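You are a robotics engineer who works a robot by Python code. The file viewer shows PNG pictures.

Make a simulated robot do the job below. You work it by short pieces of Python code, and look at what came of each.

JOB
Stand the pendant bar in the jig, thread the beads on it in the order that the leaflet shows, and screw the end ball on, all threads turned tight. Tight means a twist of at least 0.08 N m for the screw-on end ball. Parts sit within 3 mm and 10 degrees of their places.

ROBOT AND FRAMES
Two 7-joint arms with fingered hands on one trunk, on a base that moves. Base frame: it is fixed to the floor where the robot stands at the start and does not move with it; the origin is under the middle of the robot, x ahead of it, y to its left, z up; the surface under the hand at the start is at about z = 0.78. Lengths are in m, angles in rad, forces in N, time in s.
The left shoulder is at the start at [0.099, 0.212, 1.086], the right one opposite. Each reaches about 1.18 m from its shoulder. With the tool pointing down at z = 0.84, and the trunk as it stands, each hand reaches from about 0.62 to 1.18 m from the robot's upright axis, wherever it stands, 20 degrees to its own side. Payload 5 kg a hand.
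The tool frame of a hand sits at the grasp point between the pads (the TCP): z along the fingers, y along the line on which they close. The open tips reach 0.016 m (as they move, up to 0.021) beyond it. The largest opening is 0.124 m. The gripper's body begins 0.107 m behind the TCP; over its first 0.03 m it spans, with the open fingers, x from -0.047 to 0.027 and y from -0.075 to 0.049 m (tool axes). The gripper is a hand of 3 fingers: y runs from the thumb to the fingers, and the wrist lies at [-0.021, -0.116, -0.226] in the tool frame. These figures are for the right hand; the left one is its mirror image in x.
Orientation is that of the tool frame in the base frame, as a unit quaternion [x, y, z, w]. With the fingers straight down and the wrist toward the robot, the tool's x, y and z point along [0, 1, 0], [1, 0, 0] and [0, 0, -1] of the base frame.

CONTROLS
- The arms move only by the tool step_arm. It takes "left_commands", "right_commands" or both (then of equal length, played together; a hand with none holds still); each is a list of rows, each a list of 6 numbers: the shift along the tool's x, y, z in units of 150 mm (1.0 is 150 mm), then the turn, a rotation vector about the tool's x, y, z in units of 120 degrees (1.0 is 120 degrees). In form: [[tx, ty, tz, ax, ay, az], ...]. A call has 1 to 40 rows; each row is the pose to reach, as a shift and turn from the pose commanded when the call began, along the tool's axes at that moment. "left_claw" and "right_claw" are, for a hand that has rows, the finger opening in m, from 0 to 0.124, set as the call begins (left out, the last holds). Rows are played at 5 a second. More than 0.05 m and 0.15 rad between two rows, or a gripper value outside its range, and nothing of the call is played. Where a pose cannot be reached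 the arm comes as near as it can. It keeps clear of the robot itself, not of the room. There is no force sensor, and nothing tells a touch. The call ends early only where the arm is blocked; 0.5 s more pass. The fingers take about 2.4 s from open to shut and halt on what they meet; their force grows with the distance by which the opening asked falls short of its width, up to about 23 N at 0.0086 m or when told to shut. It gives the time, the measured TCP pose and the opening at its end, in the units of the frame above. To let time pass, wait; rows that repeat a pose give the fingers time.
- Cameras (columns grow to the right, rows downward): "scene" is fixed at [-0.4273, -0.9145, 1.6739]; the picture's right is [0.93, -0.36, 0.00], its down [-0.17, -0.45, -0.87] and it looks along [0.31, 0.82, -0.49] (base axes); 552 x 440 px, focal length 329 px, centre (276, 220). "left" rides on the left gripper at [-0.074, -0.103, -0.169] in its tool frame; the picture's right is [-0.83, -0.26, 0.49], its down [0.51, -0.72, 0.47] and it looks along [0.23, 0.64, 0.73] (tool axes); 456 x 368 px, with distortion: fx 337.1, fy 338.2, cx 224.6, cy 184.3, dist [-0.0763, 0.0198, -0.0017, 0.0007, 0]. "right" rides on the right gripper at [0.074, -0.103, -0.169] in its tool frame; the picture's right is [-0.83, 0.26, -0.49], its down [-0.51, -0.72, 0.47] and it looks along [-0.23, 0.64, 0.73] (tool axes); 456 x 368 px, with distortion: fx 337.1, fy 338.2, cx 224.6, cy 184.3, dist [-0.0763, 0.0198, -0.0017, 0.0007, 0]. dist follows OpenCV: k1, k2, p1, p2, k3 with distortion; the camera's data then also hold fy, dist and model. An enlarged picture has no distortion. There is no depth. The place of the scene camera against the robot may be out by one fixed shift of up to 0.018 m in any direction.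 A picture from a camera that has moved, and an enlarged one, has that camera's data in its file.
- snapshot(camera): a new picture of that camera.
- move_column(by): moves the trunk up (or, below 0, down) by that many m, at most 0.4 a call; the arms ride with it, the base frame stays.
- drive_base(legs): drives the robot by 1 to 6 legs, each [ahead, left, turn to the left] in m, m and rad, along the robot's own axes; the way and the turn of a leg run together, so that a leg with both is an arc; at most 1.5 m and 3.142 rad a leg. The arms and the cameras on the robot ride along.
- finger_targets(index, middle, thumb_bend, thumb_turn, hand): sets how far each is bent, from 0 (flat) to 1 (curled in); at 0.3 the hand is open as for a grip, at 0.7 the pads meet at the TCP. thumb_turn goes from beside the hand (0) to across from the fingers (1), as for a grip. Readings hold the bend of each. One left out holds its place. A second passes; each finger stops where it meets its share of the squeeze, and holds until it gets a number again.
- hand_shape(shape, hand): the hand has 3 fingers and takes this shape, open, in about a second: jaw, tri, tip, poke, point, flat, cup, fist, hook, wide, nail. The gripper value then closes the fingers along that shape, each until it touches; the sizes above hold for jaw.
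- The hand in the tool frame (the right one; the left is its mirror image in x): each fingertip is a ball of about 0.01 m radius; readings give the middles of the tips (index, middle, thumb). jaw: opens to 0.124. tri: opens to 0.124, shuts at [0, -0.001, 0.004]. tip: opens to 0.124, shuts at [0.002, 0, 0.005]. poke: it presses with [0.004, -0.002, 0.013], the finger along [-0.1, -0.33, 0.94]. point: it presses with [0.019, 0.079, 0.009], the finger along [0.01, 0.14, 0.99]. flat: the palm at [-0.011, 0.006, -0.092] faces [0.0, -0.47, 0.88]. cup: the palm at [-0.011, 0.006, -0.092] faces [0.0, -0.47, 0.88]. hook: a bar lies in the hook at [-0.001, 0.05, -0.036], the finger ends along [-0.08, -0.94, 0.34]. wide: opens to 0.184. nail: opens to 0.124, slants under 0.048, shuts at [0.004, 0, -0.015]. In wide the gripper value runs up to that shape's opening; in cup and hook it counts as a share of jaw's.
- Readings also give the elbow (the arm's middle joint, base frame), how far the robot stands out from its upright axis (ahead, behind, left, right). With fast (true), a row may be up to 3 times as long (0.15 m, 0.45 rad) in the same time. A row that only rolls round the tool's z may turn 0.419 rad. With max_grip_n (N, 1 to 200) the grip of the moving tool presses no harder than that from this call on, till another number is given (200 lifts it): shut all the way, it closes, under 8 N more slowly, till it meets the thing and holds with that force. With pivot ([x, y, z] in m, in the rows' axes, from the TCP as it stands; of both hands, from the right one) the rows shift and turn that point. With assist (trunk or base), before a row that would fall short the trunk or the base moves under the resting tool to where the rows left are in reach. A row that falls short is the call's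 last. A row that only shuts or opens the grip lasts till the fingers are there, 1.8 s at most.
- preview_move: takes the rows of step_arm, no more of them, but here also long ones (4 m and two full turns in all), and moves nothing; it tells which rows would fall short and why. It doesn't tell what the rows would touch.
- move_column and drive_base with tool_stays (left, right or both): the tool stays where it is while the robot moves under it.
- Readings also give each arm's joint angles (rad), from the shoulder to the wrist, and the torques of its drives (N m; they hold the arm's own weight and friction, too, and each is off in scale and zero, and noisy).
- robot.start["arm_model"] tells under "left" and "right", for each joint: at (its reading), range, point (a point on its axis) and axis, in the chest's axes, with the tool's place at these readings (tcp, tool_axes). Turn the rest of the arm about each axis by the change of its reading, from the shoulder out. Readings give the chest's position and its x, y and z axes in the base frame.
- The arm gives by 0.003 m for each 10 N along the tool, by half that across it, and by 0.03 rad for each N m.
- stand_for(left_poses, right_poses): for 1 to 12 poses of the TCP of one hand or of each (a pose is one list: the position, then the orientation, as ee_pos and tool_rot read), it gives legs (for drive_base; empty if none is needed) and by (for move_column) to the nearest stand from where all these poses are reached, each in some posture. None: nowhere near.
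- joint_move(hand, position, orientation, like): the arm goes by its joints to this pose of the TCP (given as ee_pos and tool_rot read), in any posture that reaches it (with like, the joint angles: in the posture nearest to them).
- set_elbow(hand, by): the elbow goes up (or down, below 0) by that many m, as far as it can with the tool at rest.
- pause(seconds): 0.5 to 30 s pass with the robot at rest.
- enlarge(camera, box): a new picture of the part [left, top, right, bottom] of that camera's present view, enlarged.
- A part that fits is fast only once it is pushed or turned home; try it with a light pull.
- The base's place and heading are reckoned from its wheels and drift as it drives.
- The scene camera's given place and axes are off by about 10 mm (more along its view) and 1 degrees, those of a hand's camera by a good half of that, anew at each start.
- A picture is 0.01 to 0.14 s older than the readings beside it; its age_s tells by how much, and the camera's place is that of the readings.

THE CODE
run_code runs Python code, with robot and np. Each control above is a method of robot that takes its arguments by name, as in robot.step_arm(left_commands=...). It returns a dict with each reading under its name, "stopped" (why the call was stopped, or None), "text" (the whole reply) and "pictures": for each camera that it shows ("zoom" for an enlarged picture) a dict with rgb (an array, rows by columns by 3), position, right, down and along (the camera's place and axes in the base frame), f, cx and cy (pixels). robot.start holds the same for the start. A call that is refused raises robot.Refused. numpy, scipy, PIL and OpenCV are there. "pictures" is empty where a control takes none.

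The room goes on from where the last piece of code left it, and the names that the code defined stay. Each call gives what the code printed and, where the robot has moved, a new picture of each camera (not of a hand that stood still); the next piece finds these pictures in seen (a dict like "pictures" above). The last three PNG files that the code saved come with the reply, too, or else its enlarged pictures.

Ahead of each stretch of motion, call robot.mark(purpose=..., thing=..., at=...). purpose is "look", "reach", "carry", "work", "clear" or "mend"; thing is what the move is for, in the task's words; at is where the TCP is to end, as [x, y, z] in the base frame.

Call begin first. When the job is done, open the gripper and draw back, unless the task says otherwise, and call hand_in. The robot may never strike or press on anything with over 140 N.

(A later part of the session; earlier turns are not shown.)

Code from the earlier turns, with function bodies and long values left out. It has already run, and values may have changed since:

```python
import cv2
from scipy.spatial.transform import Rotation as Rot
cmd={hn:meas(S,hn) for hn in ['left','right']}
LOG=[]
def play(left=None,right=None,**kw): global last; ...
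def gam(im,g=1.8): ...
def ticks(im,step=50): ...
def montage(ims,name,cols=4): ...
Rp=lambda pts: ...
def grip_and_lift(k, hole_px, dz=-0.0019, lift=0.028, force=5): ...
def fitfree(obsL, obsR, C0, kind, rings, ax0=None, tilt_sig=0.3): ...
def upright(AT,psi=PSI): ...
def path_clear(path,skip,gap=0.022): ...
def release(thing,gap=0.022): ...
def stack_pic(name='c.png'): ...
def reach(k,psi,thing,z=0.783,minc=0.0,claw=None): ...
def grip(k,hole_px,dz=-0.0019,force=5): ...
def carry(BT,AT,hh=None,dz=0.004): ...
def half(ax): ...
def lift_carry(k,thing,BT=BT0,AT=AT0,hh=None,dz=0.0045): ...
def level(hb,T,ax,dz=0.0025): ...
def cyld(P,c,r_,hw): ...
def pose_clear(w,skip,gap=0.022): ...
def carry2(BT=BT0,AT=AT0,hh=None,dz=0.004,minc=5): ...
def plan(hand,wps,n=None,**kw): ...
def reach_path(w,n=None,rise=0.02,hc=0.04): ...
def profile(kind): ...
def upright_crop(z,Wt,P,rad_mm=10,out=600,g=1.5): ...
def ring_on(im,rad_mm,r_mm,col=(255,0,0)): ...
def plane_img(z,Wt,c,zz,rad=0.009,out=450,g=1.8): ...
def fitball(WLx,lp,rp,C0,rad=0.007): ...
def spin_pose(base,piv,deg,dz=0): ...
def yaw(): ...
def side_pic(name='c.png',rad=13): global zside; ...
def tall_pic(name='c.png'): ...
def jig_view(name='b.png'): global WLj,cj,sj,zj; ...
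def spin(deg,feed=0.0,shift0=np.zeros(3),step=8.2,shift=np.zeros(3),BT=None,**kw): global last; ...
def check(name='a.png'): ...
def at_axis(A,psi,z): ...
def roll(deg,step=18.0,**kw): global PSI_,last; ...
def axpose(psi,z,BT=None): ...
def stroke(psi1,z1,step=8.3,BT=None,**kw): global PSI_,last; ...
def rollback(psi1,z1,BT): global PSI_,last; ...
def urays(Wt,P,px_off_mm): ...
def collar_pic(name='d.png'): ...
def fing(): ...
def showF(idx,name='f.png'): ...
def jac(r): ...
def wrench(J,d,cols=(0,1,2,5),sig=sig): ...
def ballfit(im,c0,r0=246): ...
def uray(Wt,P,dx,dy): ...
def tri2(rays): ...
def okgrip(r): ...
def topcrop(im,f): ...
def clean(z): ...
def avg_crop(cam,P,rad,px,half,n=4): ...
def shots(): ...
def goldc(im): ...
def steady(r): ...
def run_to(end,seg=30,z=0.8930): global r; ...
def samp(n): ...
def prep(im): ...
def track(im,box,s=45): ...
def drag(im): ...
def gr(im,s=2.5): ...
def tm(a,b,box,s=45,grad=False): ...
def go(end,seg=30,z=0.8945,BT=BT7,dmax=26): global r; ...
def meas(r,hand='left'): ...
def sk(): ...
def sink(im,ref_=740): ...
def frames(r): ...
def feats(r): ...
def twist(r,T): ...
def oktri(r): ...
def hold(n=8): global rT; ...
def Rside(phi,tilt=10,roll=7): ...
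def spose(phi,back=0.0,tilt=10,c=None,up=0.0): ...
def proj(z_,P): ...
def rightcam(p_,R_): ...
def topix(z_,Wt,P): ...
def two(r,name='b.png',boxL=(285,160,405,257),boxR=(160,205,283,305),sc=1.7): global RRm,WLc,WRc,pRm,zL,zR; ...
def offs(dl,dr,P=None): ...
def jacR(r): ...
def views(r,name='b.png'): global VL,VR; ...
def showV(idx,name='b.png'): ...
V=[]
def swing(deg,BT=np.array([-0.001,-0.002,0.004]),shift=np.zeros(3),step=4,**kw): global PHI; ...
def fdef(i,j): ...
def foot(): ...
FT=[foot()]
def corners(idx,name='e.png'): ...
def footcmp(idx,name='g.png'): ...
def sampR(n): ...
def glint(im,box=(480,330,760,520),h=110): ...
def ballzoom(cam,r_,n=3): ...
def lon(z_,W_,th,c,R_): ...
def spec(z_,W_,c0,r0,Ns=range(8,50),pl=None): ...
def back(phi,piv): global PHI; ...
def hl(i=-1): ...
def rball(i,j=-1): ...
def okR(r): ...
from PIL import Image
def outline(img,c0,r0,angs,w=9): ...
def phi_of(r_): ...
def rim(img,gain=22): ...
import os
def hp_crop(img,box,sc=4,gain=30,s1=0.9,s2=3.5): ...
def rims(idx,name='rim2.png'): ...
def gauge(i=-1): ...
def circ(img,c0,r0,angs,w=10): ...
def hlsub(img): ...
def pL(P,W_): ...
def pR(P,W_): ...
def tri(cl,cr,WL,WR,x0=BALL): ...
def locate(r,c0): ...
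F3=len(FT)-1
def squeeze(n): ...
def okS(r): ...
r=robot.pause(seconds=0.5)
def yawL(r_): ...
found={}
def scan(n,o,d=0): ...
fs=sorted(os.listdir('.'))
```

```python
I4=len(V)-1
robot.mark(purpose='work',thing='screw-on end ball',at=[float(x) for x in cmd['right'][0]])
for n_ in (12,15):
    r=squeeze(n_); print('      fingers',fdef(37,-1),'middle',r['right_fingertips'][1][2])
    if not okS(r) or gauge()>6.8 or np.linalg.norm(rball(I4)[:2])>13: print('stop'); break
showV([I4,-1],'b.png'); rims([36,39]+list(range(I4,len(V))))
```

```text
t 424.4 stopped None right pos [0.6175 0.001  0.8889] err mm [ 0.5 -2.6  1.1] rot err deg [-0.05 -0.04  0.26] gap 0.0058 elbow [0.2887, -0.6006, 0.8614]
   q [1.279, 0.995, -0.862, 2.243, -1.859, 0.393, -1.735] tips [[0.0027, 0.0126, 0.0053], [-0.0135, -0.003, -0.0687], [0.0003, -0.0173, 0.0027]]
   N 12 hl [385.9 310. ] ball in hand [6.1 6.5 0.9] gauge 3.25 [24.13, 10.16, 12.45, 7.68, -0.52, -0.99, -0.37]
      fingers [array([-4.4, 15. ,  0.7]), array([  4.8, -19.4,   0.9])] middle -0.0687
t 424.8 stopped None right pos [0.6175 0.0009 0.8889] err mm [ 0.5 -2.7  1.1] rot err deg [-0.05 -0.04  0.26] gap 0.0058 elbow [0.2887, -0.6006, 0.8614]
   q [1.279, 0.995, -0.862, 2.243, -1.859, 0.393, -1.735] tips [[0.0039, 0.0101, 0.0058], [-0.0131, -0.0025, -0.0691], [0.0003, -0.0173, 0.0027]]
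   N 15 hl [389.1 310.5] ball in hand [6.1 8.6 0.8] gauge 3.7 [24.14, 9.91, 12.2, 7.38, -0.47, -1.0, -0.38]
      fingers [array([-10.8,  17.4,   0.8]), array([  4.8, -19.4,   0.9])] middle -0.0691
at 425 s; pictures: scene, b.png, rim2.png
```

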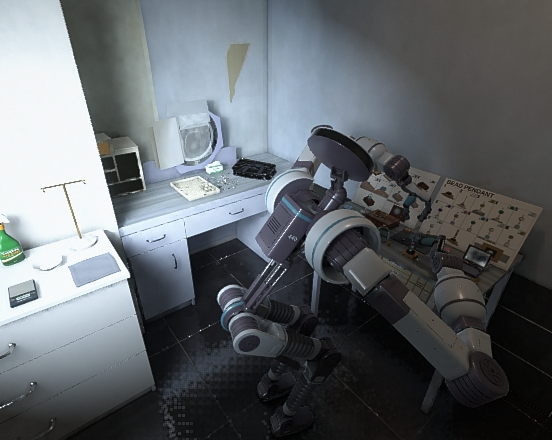

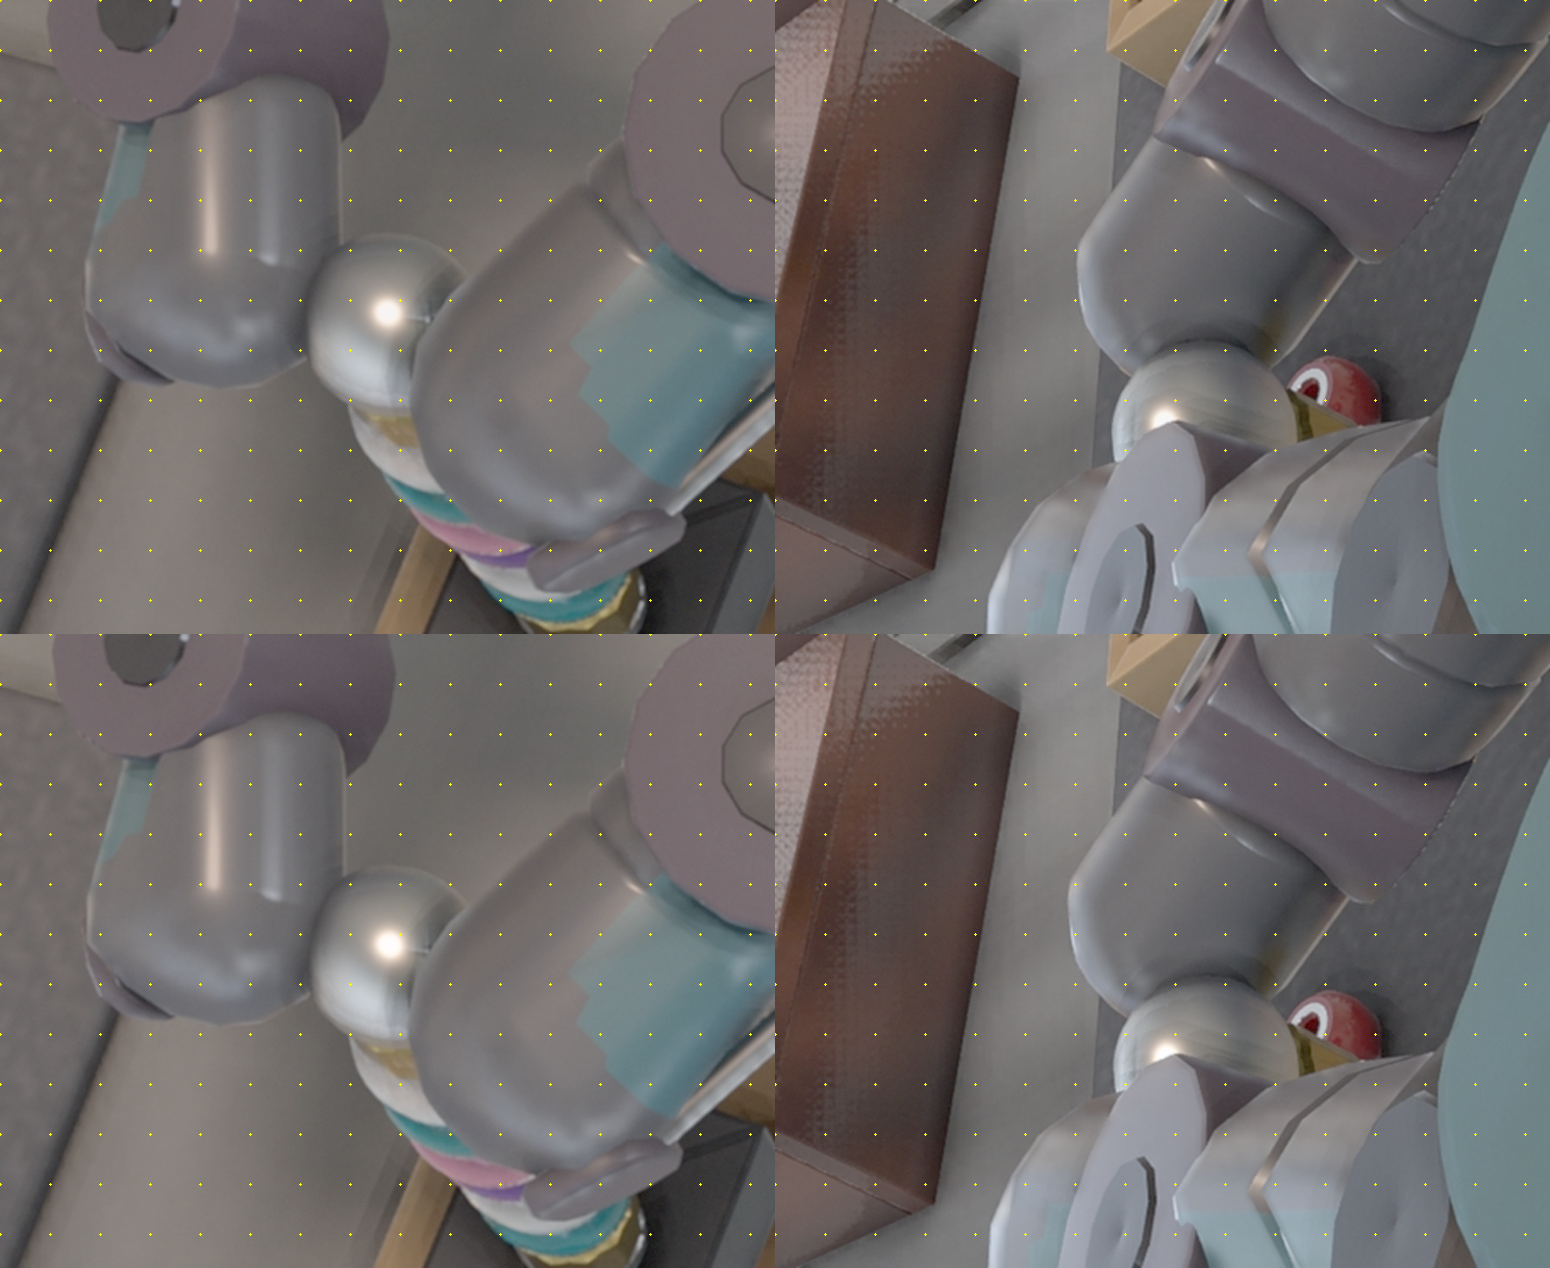

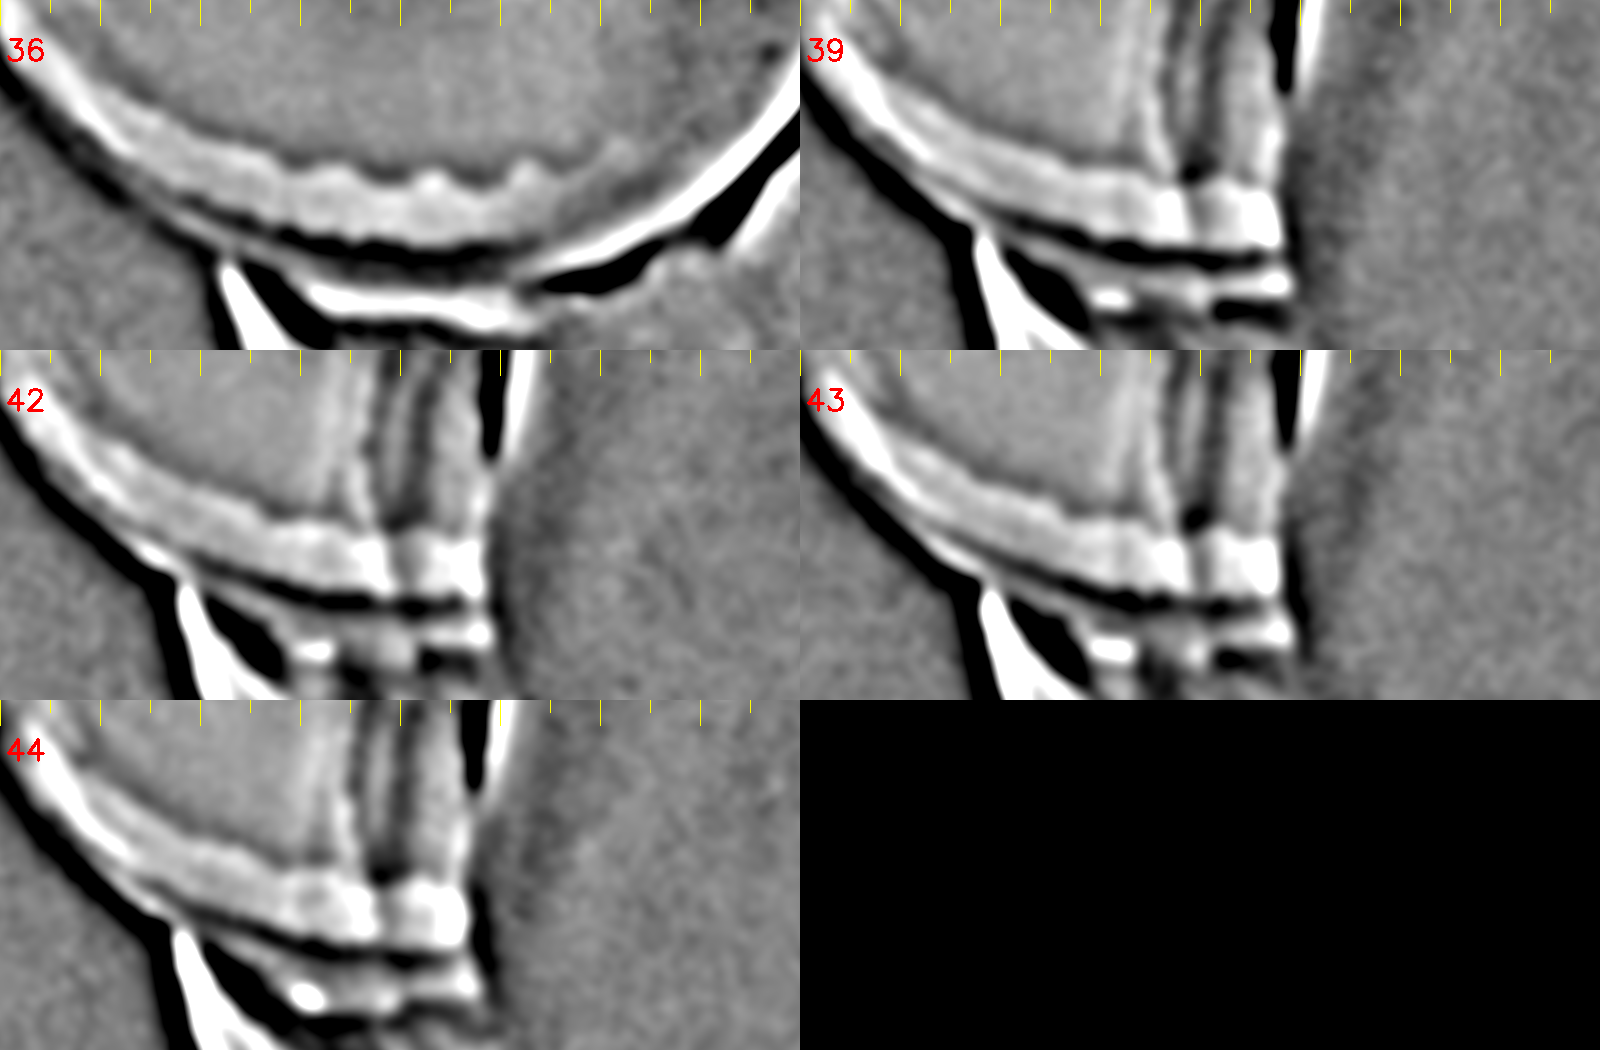

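```python
I5=len(V)-1; r5=r
p_,R_=cmd['right']; P5=p_.copy(); tgt=p_+[0,0,-0.0025]
robot.mark(purpose='mend',thing='pendant bar in the jig',at=[float(x) for x in tgt])
def rep(r):
    print('   t',r['clock'],'z',r['right_ee_pos'],'hl',np.round(hlsub(V[-1][0]),1),'ball',rball(I5),'fing',fdef(I5,-1),'bg',tm(V[I5][1],V[-1][1],(60,330,260,560),45,True).round(1),r['right_joint torques'])
rep(r)
r=play(right=[(tgt,R_)]); views(r); rep(r)
r=robot.pause(seconds=1.5); views(r); rep(r)
showV([I5,-2,-1],'b.png')
```

```text
t 424.8 z [0.6175, 0.0009, 0.8889] hl [389.1 310.5] ball [ 0. -0.  1.] fing [array([0., 0., 1.]), array([-0.,  0.,  1.])] bg [ 0. -0.  1.] [24.14, 9.91, 12.2, 7.38, -0.47, -1.0, -0.38]
t 425.5 stopped None right pos [0.6171 0.002  0.8871] err mm [ 0.1 -1.6  1.8] rot err deg [ 0.08 -0.16  0.14] gap 0.0058 elbow [0.289, -0.5978, 0.8584]
   q [1.278, 0.995, -0.864, 2.241, -1.857, 0.387, -1.74] tips [[0.0039, 0.0101, 0.0058], [-0.0133, -0.0029, -0.0711], [0.0009, -0.0173, 0.0043]]
   t 425.5 z [0.6171, 0.002, 0.8871] hl [390.7 310.4] ball [-13.   -8.2   0.9] fing [array([ 0. , -4.4,  0.9]), array([-9.3, -8.1,  0.9])] bg [ -0.1 -27.9   0.9] [22.8, 10.42, 10.27, 6.32, -0.67, -0.04, -0.58]
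   t 427.0 z [0.617, 0.0036, 0.8875] hl [316.  283.8] ball [ 11.  -40.    0.5] fing [array([-22.1,  50. ,   0.5]), array([-47.8, -33.4,   0.1])] bg [11.9 -8.2  0.5] [21.78, 12.52, 9.65, 3.74, -1.06, 0.59, -0.62]
at 427 s; pictures: scene, b.png
```

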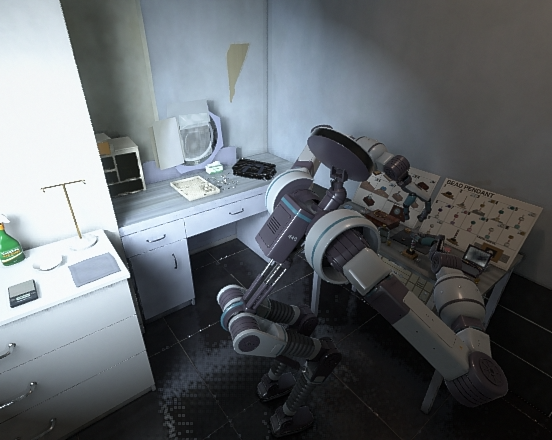

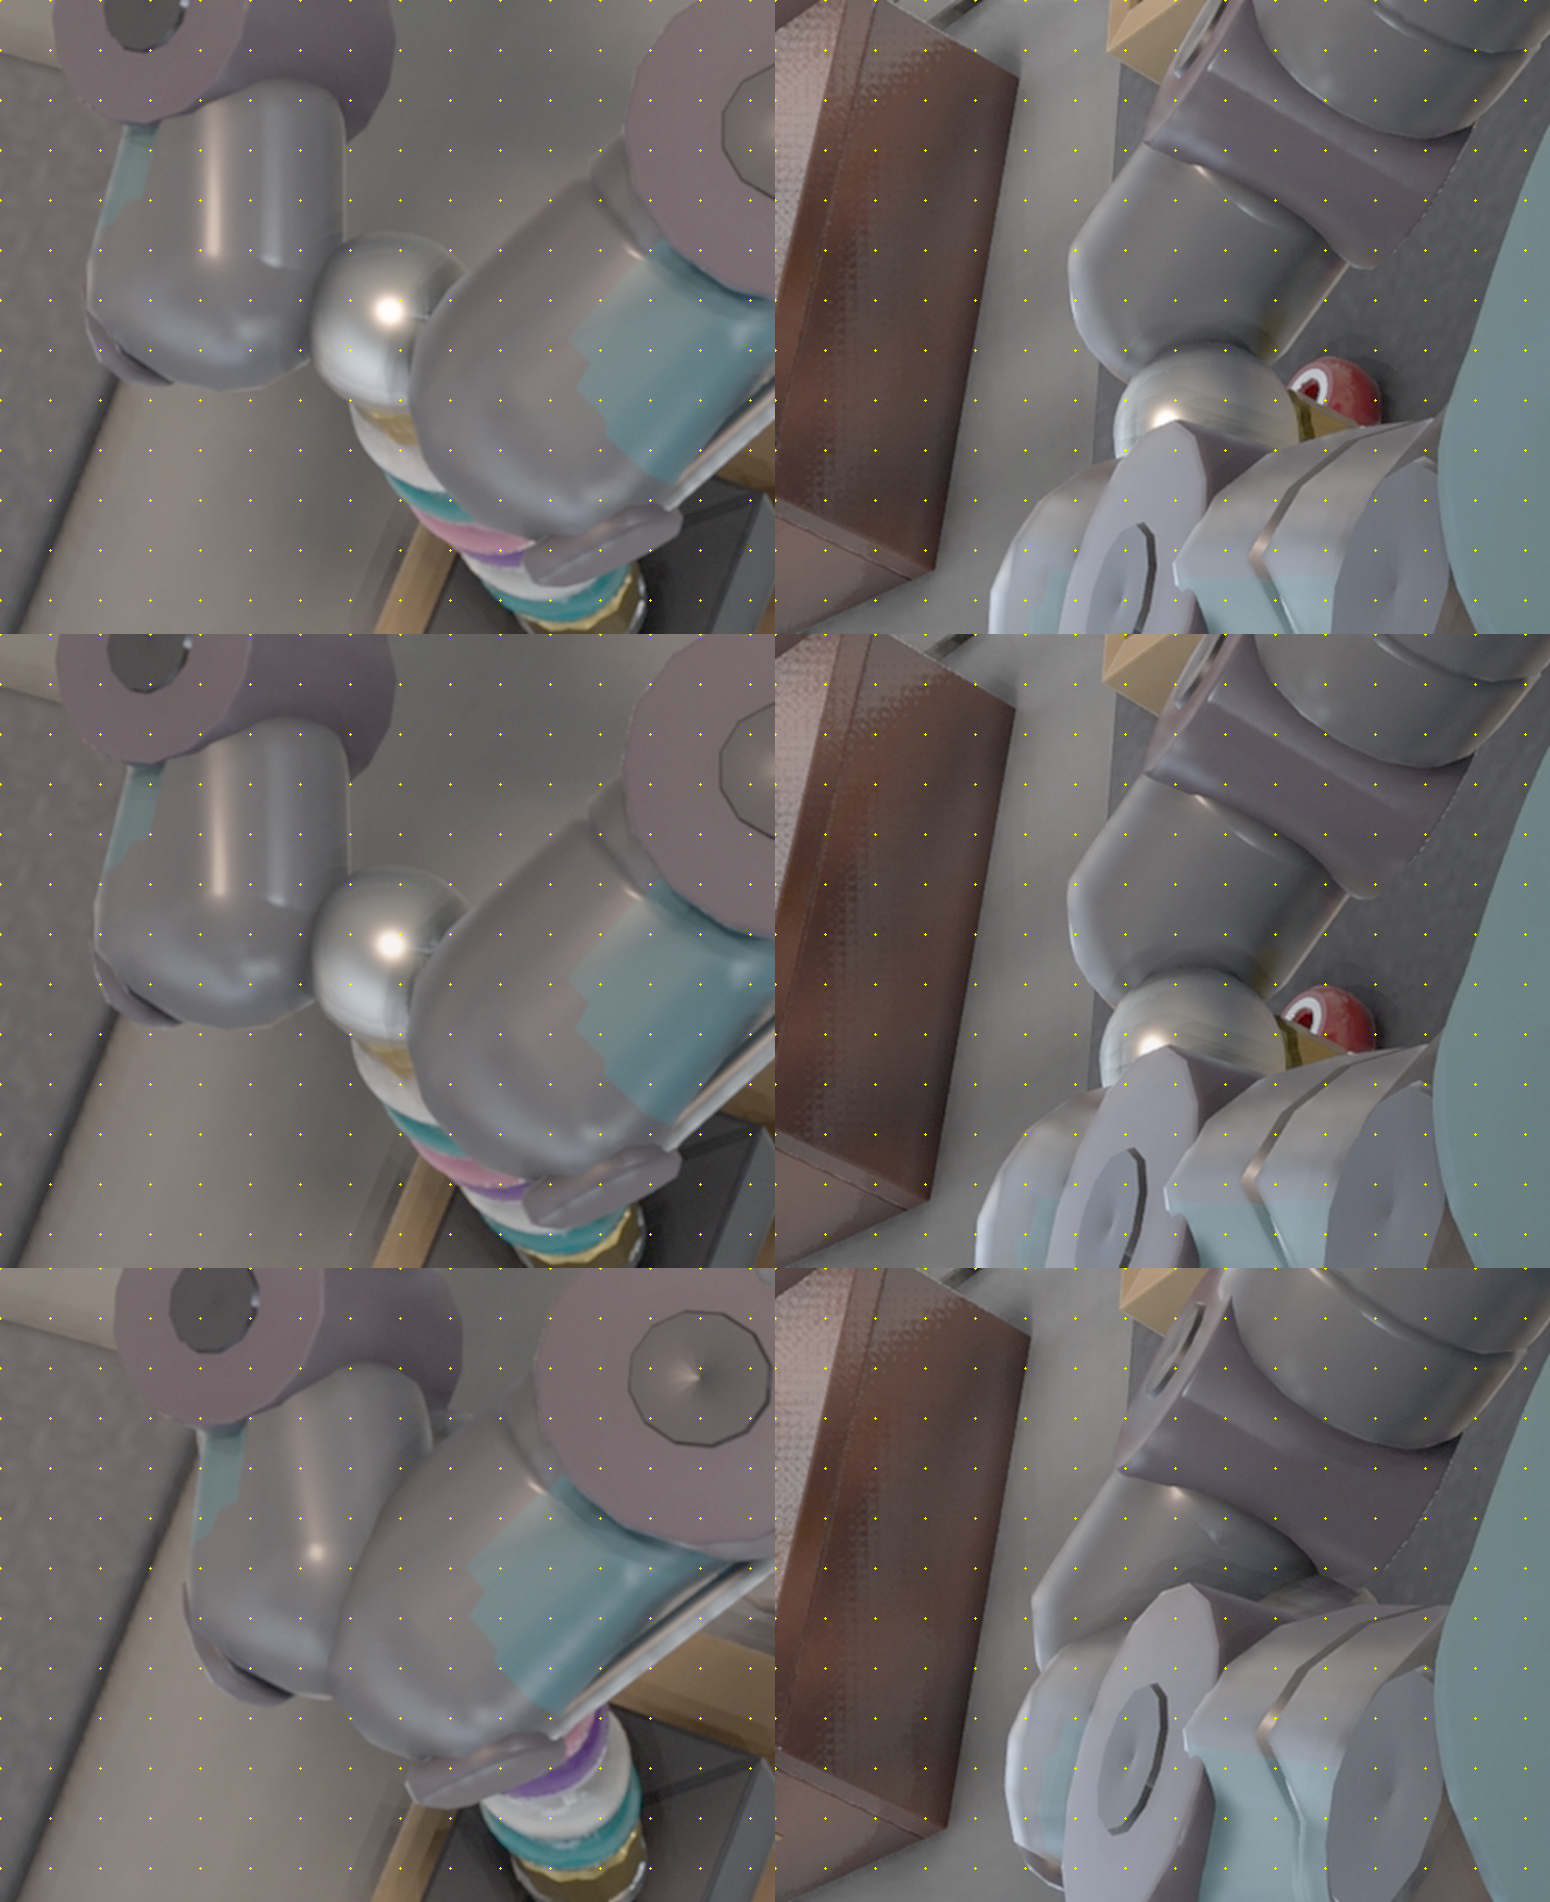

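```python
p_,R_=cmd['right']; tgt=p_+np.array([0,0,0.003])
robot.mark(purpose='mend',thing='pendant bar with end ball',at=[float(x) for x in tgt])
r=play(right=[(tgt,R_)],right_claw=0.034,max_grip_n=4)
views(r); print(hlsub(V[-1][0]))
if np.linalg.norm(hlsub(V[-1][0])-[357,310])>9:
    r=robot.pause(seconds=1.5); views(r); print(hlsub(V[-1][0]))
showV([36,-1],'b.png'); FT.append(foot()); footcmp([F3,len(FT)-1],'g.png'); rims([4,13,20,36,len(V)-1])
```

```text
t 427.6 stopped None right pos [0.6171 0.0034 0.8886] err mm [ 0.1 -0.2  0.3] rot err deg [0.12 0.03 0.18] gap 0.0191 elbow [0.2886, -0.5981, 0.8606]
   q [1.278, 0.993, -0.86, 2.243, -1.864, 0.396, -1.73] tips [[0.0034, 0.019, 0.0049], [-0.0126, -0.0053, -0.0619], [0.0013, -0.0203, 0.0021]]
[418.4218 243.9581]
[360.55   309.8915]
at 429 s; pictures: scene, right, b.png, g.png, rim2.png
```

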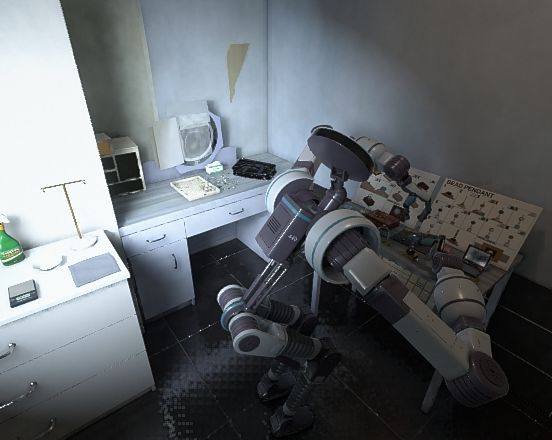

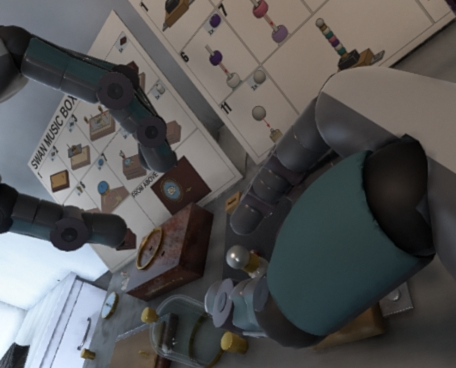

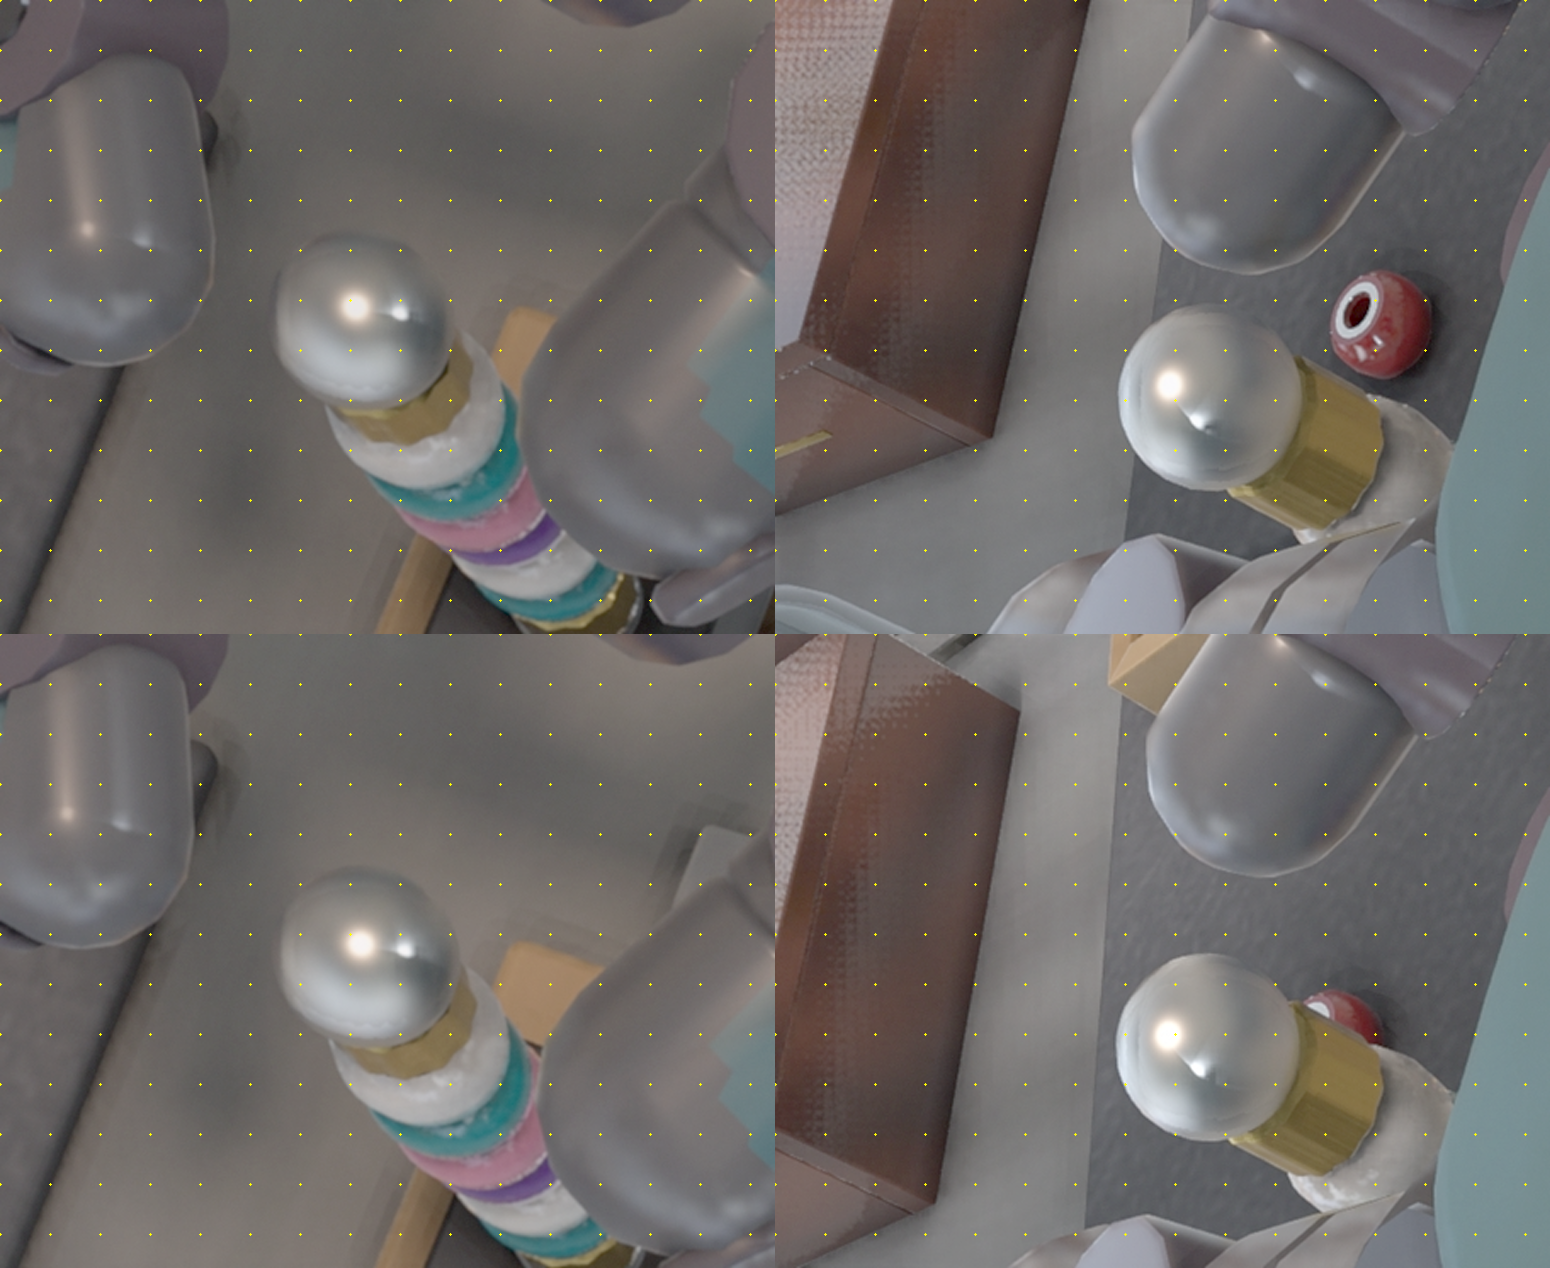

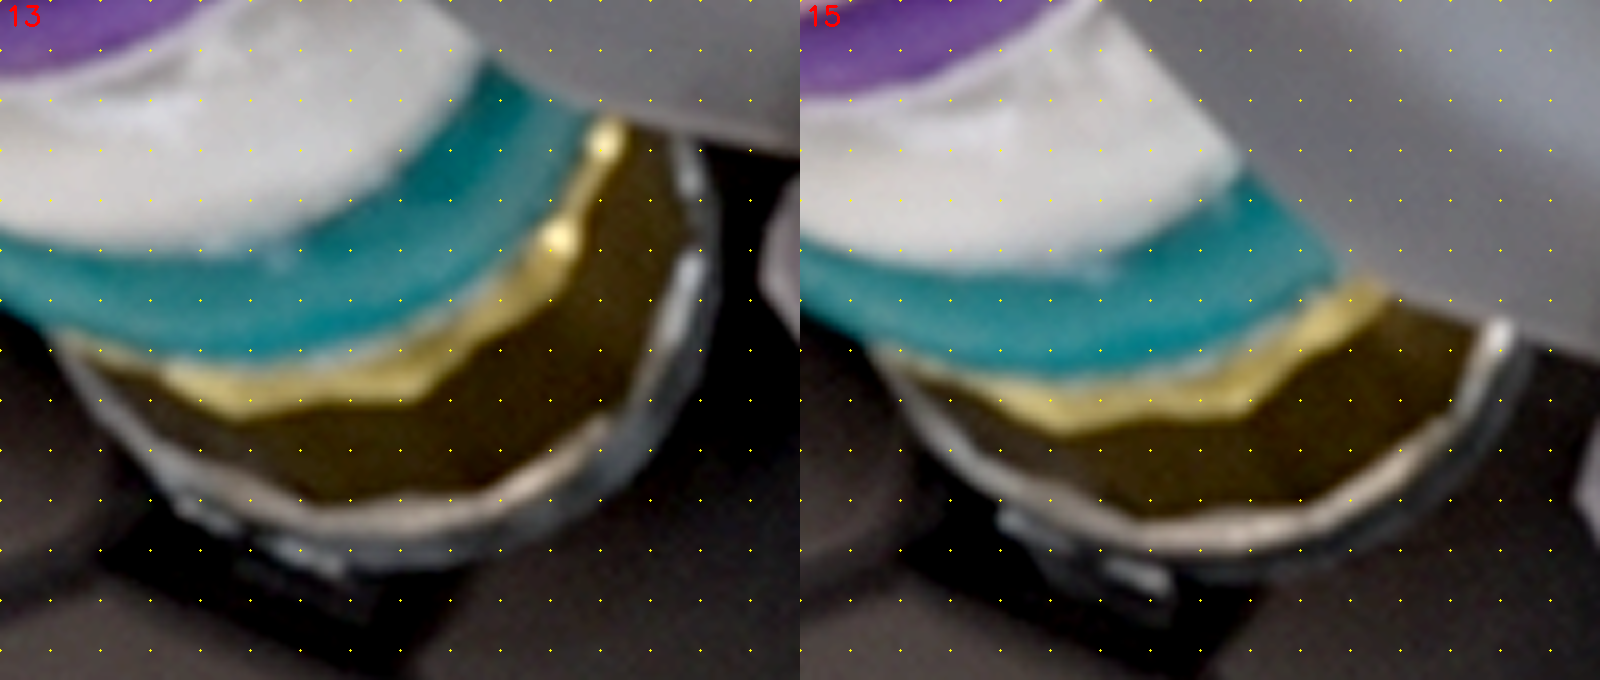

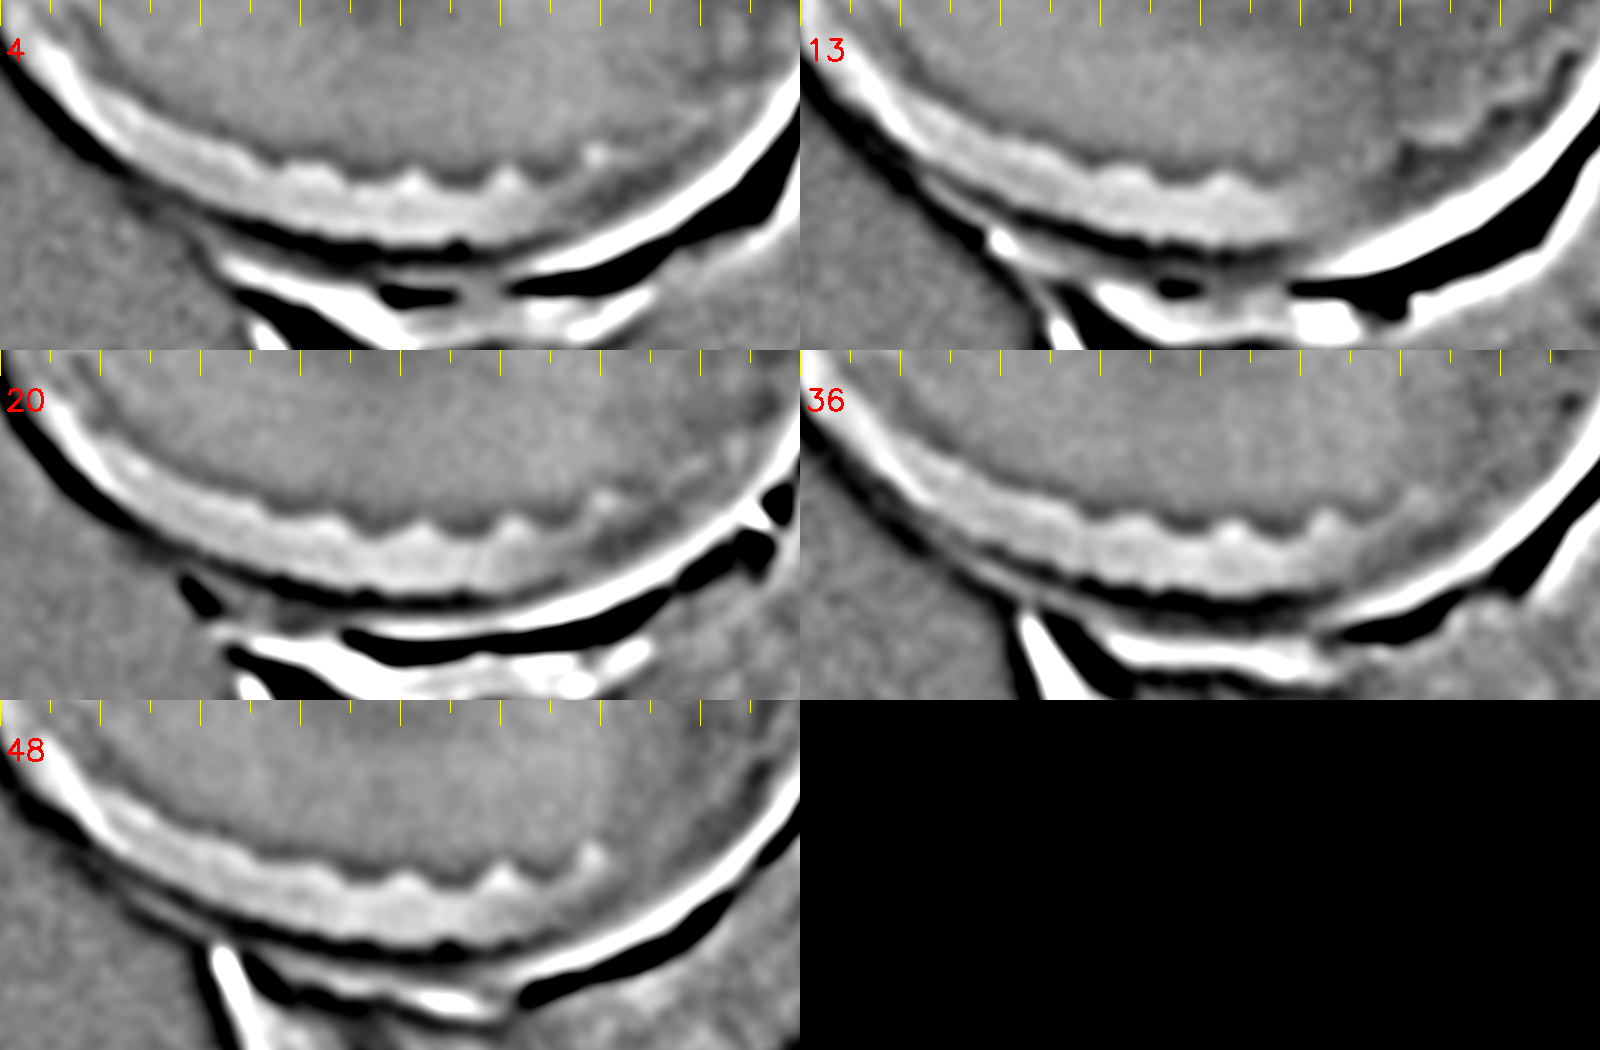

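```python
fs=sorted(os.listdir('pics')); print(len(fs),fs[:6],fs[-6:])
im_=Image.open('pics/'+fs[-3]); print(im_.size,im_.info)
for r_ in LOG:
    if 150<r_['clock']<217:
        t_=np.round(np.array(r_['left_fingertips'])*1000).astype(int)
        print(r_['clock'],r_['left_shape'],r_['left_ee_pos'],'gap',r_['left_finger_gap'],t_[0].tolist(),t_[1][2],t_[2].tolist(),list(r_['pictures'].keys()))
```

```text
2326 ['000_left.json', '000_left.png', '000_right.json', '000_right.png', '000_scene.json', '000_scene.png'] ['998_left.json', '998_left.png', '998_right.json', '998_right.png', '998_scene.json', '998_scene.png']
(456, 368) {}
154.3 nail [0.6143, 0.0076, 0.8769] gap 0.0271 [-6, 22, -14] -58 [-3, -24, -17] []
156.0 nail [0.6142, 0.0076, 0.8769] gap 0.0076 [-6, 12, -15] -64 [-3, -17, -17] []
164.9 nail [0.6124, 0.0035, 0.8778] gap 0.0325 [-4, 26, -13] -57 [-3, -27, -16] []
172.6 tri [0.6148, 0.0036, 0.8926] gap 0.0323 [-12, 24, 5] 5 [0, -27, 3] []
174.3 tri [0.6149, 0.0037, 0.8926] gap 0.0023 [-12, 10, 6] 5 [0, -12, 3] []
184.0 tri [0.619, 0.0062, 0.893] gap 0.0334 [-12, 27, 6] 5 [0, -28, 4] []
190.0 tri [0.615, 0.0028, 0.8929] gap 0.0024 [-12, 7, 4] 5 [0, -13, 3] []
194.4 tri [0.605, 0.0107, 0.8921] gap 0.0 [-12, 1, 3] 3 [1, 0, -1] []
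196.0 tri [0.5949, 0.0163, 0.9247] gap 0.0 [-12, 1, 2] 3 [1, 0, -1] []
200.8 tip [0.6145, 0.0059, 0.8928] gap 0.0281 [-2, 24, 5] -57 [0, -26, 3] []
202.1 tip [0.6149, 0.0058, 0.8925] gap 0.0108 [-3, 13, 4] -60 [0, -15, 3] []
209.9 tip [0.6183, 0.0054, 0.8905] gap 0.0281 [-1, 25, 5] -58 [0, -25, 4] []
213.8 tip [0.6171, 0.0063, 0.8949] gap 0.0052 [-9, 2, 2] -65 [7, -2, -1] []
216.8 tip [0.6171, 0.0075, 0.8895] gap 0.0302 [0, 26, 6] -58 [0, -27, 4] []
at 429 s; pictures: none, as the robot has not moved
```

```python
import json
print(open('pics/998_left.json').read()[:700])
for r_ in LOG:
    if 95<r_['clock']<166:
        t_=np.round(np.array(r_['left_fingertips'])*1000).astype(int)
        print(r_['clock'],r_['left_shape'],r_['left_ee_pos'],'gap',r_['left_finger_gap'],t_[0].tolist(),t_[1][2],t_[2].tolist())
```

```text
{"position": [0.5204, 0.0317, 1.1203], "right": [-0.578, -0.6493, -0.4943], "down": [-0.4525, 0.7591, -0.4681], "along": [0.6791, -0.0469, -0.7325], "f": 337.1, "cx": 224.6, "cy": 184.3, "fy": 338.2, "dist": [-0.0763, 0.0198, -0.0017, 0.0007, 0], "model": "radial", "age_s": 0.04}
95.6 nail [0.6213, 0.0093, 0.8876] gap 0.0061 [-7, 12, -14] -67 [-2, -16, -16]
97.0 nail [0.62, 0.0112, 0.8753] gap 0.0061 [-7, 12, -14] -67 [-2, -16, -16]
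98.4 nail [0.62, 0.0111, 0.8752] gap 0.0215 [-4, 21, -14] -58 [-3, -23, -16]
103.5 nail [0.7675, 0.1451, 0.7833] gap 0.0216 [-4, 21, -14] -58 [-3, -23, -16]
104.0 nail [0.7673, 0.1432, 0.7809] gap 0.022 [-4, 21, -14] -58 [-3, -23, -16]
105.5 nail [0.7671, 0.143, 0.7813] gap 0.0053 [-6, 12, -14] -63 [-2, -16, -16]
106.7 nail [0.7673, 0.1437, 0.807] gap 0.0048 [-6, 12, -14] -68 [-2, -16, -16]
111.3 nail [0.6203, 0.0099, 0.8878] gap 0.0053 [-6, 12, -14] -69 [-4, -16, -16]
112.7 nail [0.6201, 0.0104, 0.8777] gap 0.0053 [-6, 12, -14] -69 [-4, -16, -16]
114.0 nail [0.6201, 0.0104, 0.8777] gap 0.0218 [-6, 21, -14] -57 [-3, -22, -16]
116.8 nail [0.7761, 0.042, 0.7832] gap 0.0221 [-6, 21, -14] -57 [-3, -22, -16]
117.3 nail [0.7772, 0.04, 0.7808] gap 0.0225 [-5, 22, -14] -57 [-3, -22, -16]
118.6 nail [0.7764, 0.04, 0.782] gap 0.007 [-6, 13, -15] -60 [-3, -14, -17]
119.8 nail [0.7762, 0.0409, 0.8071] gap 0.0036 [-6, 11, -14] -69 [-3, -14, -17]
122.4 nail [0.62, 0.0111, 0.8897] gap 0.0031 [-6, 11, -14] -69 [-2, -16, -16]
123.8 nail [0.6208, 0.0098, 0.877] gap 0.0031 [-6, 11, -14] -69 [-2, -16, -16]
125.3 nail [0.6208, 0.0099, 0.877] gap 0.0209 [-5, 21, -13] -57 [-3, -21, -16]
128.2 nail [0.7859, 0.0855, 0.7824] gap 0.021 [-5, 21, -13] -57 [-3, -21, -16]
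131.0 nail [0.7598, 0.1546, 0.825] gap 0.0213 [-5, 21, -13] -57 [-3, -21, -16]
133.3 nail [0.758, 0.1524, 0.7821] gap 0.0242 [-4, 23, -14] -57 [-3, -23, -15]
134.0 nail [0.7588, 0.1538, 0.7815] gap 0.0243 [-4, 23, -14] -57 [-3, -23, -15]
135.7 nail [0.759, 0.1545, 0.7818] gap 0.0068 [-7, 12, -14] -64 [-3, -16, -18]
137.0 nail [0.7607, 0.1549, 0.8076] gap 0.0061 [-7, 12, -14] -68 [-3, -16, -18]
140.3 nail [0.62, 0.011, 0.8897] gap 0.0061 [-7, 12, -14] -68 [-3, -16, -18]
141.0 nail [0.6213, 0.0082, 0.887] gap 0.0061 [-7, 12, -14] -68 [-3, -16, -18]
142.2 nail [0.6201, 0.0083, 0.8819] gap 0.0061 [-7, 12, -14] -68 [-3, -16, -18]
149.3 nail [0.6149, 0.0042, 0.8799] gap 0.0077 [-6, 12, -14] -69 [-3, -18, -16]
154.3 nail [0.6143, 0.0076, 0.8769] gap 0.0271 [-6, 22, -14] -58 [-3, -24, -17]
156.0 nail [0.6142, 0.0076, 0.8769] gap 0.0076 [-6, 12, -15] -64 [-3, -17, -17]
164.9 nail [0.6124, 0.0035, 0.8778] gap 0.0325 [-4, 26, -13] -57 [-3, -27, -16]
at 429 s; pictures: none, as the robot has not moved
```

```python
CT=np.array([[-0.83,-0.26,0.49],[0.51,-0.72,0.47],[0.23,0.64,0.73]]).T
items=[]
for f_ in os.listdir('pics'):
    if f_.endswith('.json') and ('left' in f_ or 'zoom' in f_):
        j_=json.load(open('pics/'+f_)); W_=np.c_[j_['right'],j_['down'],j_['along']]
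        R_=W_@np.linalg.inv(CT); tcp=np.array(j_['position'])-R_@[-0.074,-0.103,-0.169]
        if R_[2,2]<-0.9: items.append((int(f_.split('_')[0]),f_[:-5],tcp,j_['f'],j_['cx'],j_['cy']))
items.sort(key=lambda a:a[0])
k0=[k for k,a in enumerate(items) if np.linalg.norm(a[2]-[0.759,0.1545,0.7818])<0.003]
print(k0)
for a in items[k0[0]:k0[-1]+30]: print(a[1],np.round(a[2],4),a[3:],)
```

```text
[150, 151, 152]
349_zoom [0.7595 0.1542 0.7836] (2212.4, 301.4, -206.7)
351_left [0.7595 0.1542 0.7836] (337.1, 224.6, 184.3)
354_zoom [0.7594 0.1551 0.7813] (2209.7, 314.6, -206.6)
357_zoom [0.7622 0.1554 0.8089] (2177.3, 316.7, -200.8)
359_left [0.7622 0.1554 0.8089] (337.1, 224.6, 184.3)
361_zoom [0.6216 0.0108 0.889 ] (2177.3, 251.6, -233.1)
363_left [0.6216 0.0108 0.889 ] (337.1, 224.6, 184.3)
366_left [0.6216 0.0108 0.889 ] (337.1, 224.6, 184.3)
368_zoom [0.6222 0.0104 0.8863] (2209.7, 268.3, -239.3)
370_left [0.6222 0.0104 0.8863] (337.1, 224.6, 184.3)
372_zoom [0.6216 0.0093 0.8813] (2180.0, 290.9, -214.1)
374_left [0.6216 0.0093 0.8813] (337.1, 224.6, 184.3)
378_zoom [0.6202 0.002  0.882 ] (2212.4, 261.9, -253.1)
380_left [0.6202 0.002  0.882 ] (337.1, 224.6, 184.3)
383_zoom [0.6202 0.002  0.882 ] (1697.8, 13.4, -301.0)
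386_zoom [0.6185 0.0033 0.8819] (2212.4, 281.6, -239.9)
391_left [0.6185 0.0033 0.8819] (337.1, 224.6, 184.3)
397_left [0.6157 0.0038 0.8803] (337.1, 224.6, 184.3)
398_left [0.6157 0.0038 0.8803] (337.1, 224.6, 184.3)
399_zoom [0.6157 0.0038 0.8803] (2180.0, 303.7, -227.2)
403_zoom [0.6151 0.009  0.8789] (2180.0, 290.9, -214.1)
405_left [0.6151 0.009  0.8789] (337.1, 224.6, 184.3)
408_zoom [0.6162 0.0083 0.8781] (2212.4, 308.3, -200.2)
410_left [0.6162 0.0083 0.8781] (337.1, 224.6, 184.3)
411_zoom [0.6162 0.0083 0.8781] (1369.6, 278.0, -54.3)
416_zoom [0.6149 0.0044 0.8779] (2180.0, 310.4, -227.2)
421_left [0.615  0.0044 0.8779] (337.1, 224.6, 184.3)
425_left [0.6148 0.0043 0.8775] (337.1, 224.6, 184.3)
428_zoom [0.6168 0.0119 0.9244] (2169.4, 69.3, -375.3)
431_left [0.6168 0.0119 0.9244] (337.1, 224.6, 184.3)
433_zoom [0.6171 0.0038 0.8937] (1711.4, 259.4, -144.0)
435_left [0.6171 0.0038 0.8937] (337.1, 224.6, 184.3)
at 429 s; pictures: none, as the robot has not moved
```

```python
def common(n):
    j_=json.load(open('pics/'+n+'.json')); a_=np.asarray(Image.open('pics/'+n+'.png').convert('RGB'))
    f0,cx0,cy0=2600.,350.,-270.; s_=f0/j_['f']
    M_=np.array([[s_,0,cx0-s_*j_['cx']],[0,s_,cy0-s_*j_['cy']]]); return gam(cv2.warpAffine(a_,M_,(540,440),flags=cv2.INTER_CUBIC),1.7)
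ims=[]
for n in ('354_zoom','357_zoom','361_zoom','368_zoom','372_zoom','378_zoom','386_zoom','399_zoom','403_zoom'):
    im_=ticks(common(n).copy()); cv2.putText(im_,n,(5,25),0,0.8,(255,0,0),2); ims.append(im_)
montage(ims,'carry.png',3)
```

```text
at 429 s; pictures: carry.png
```

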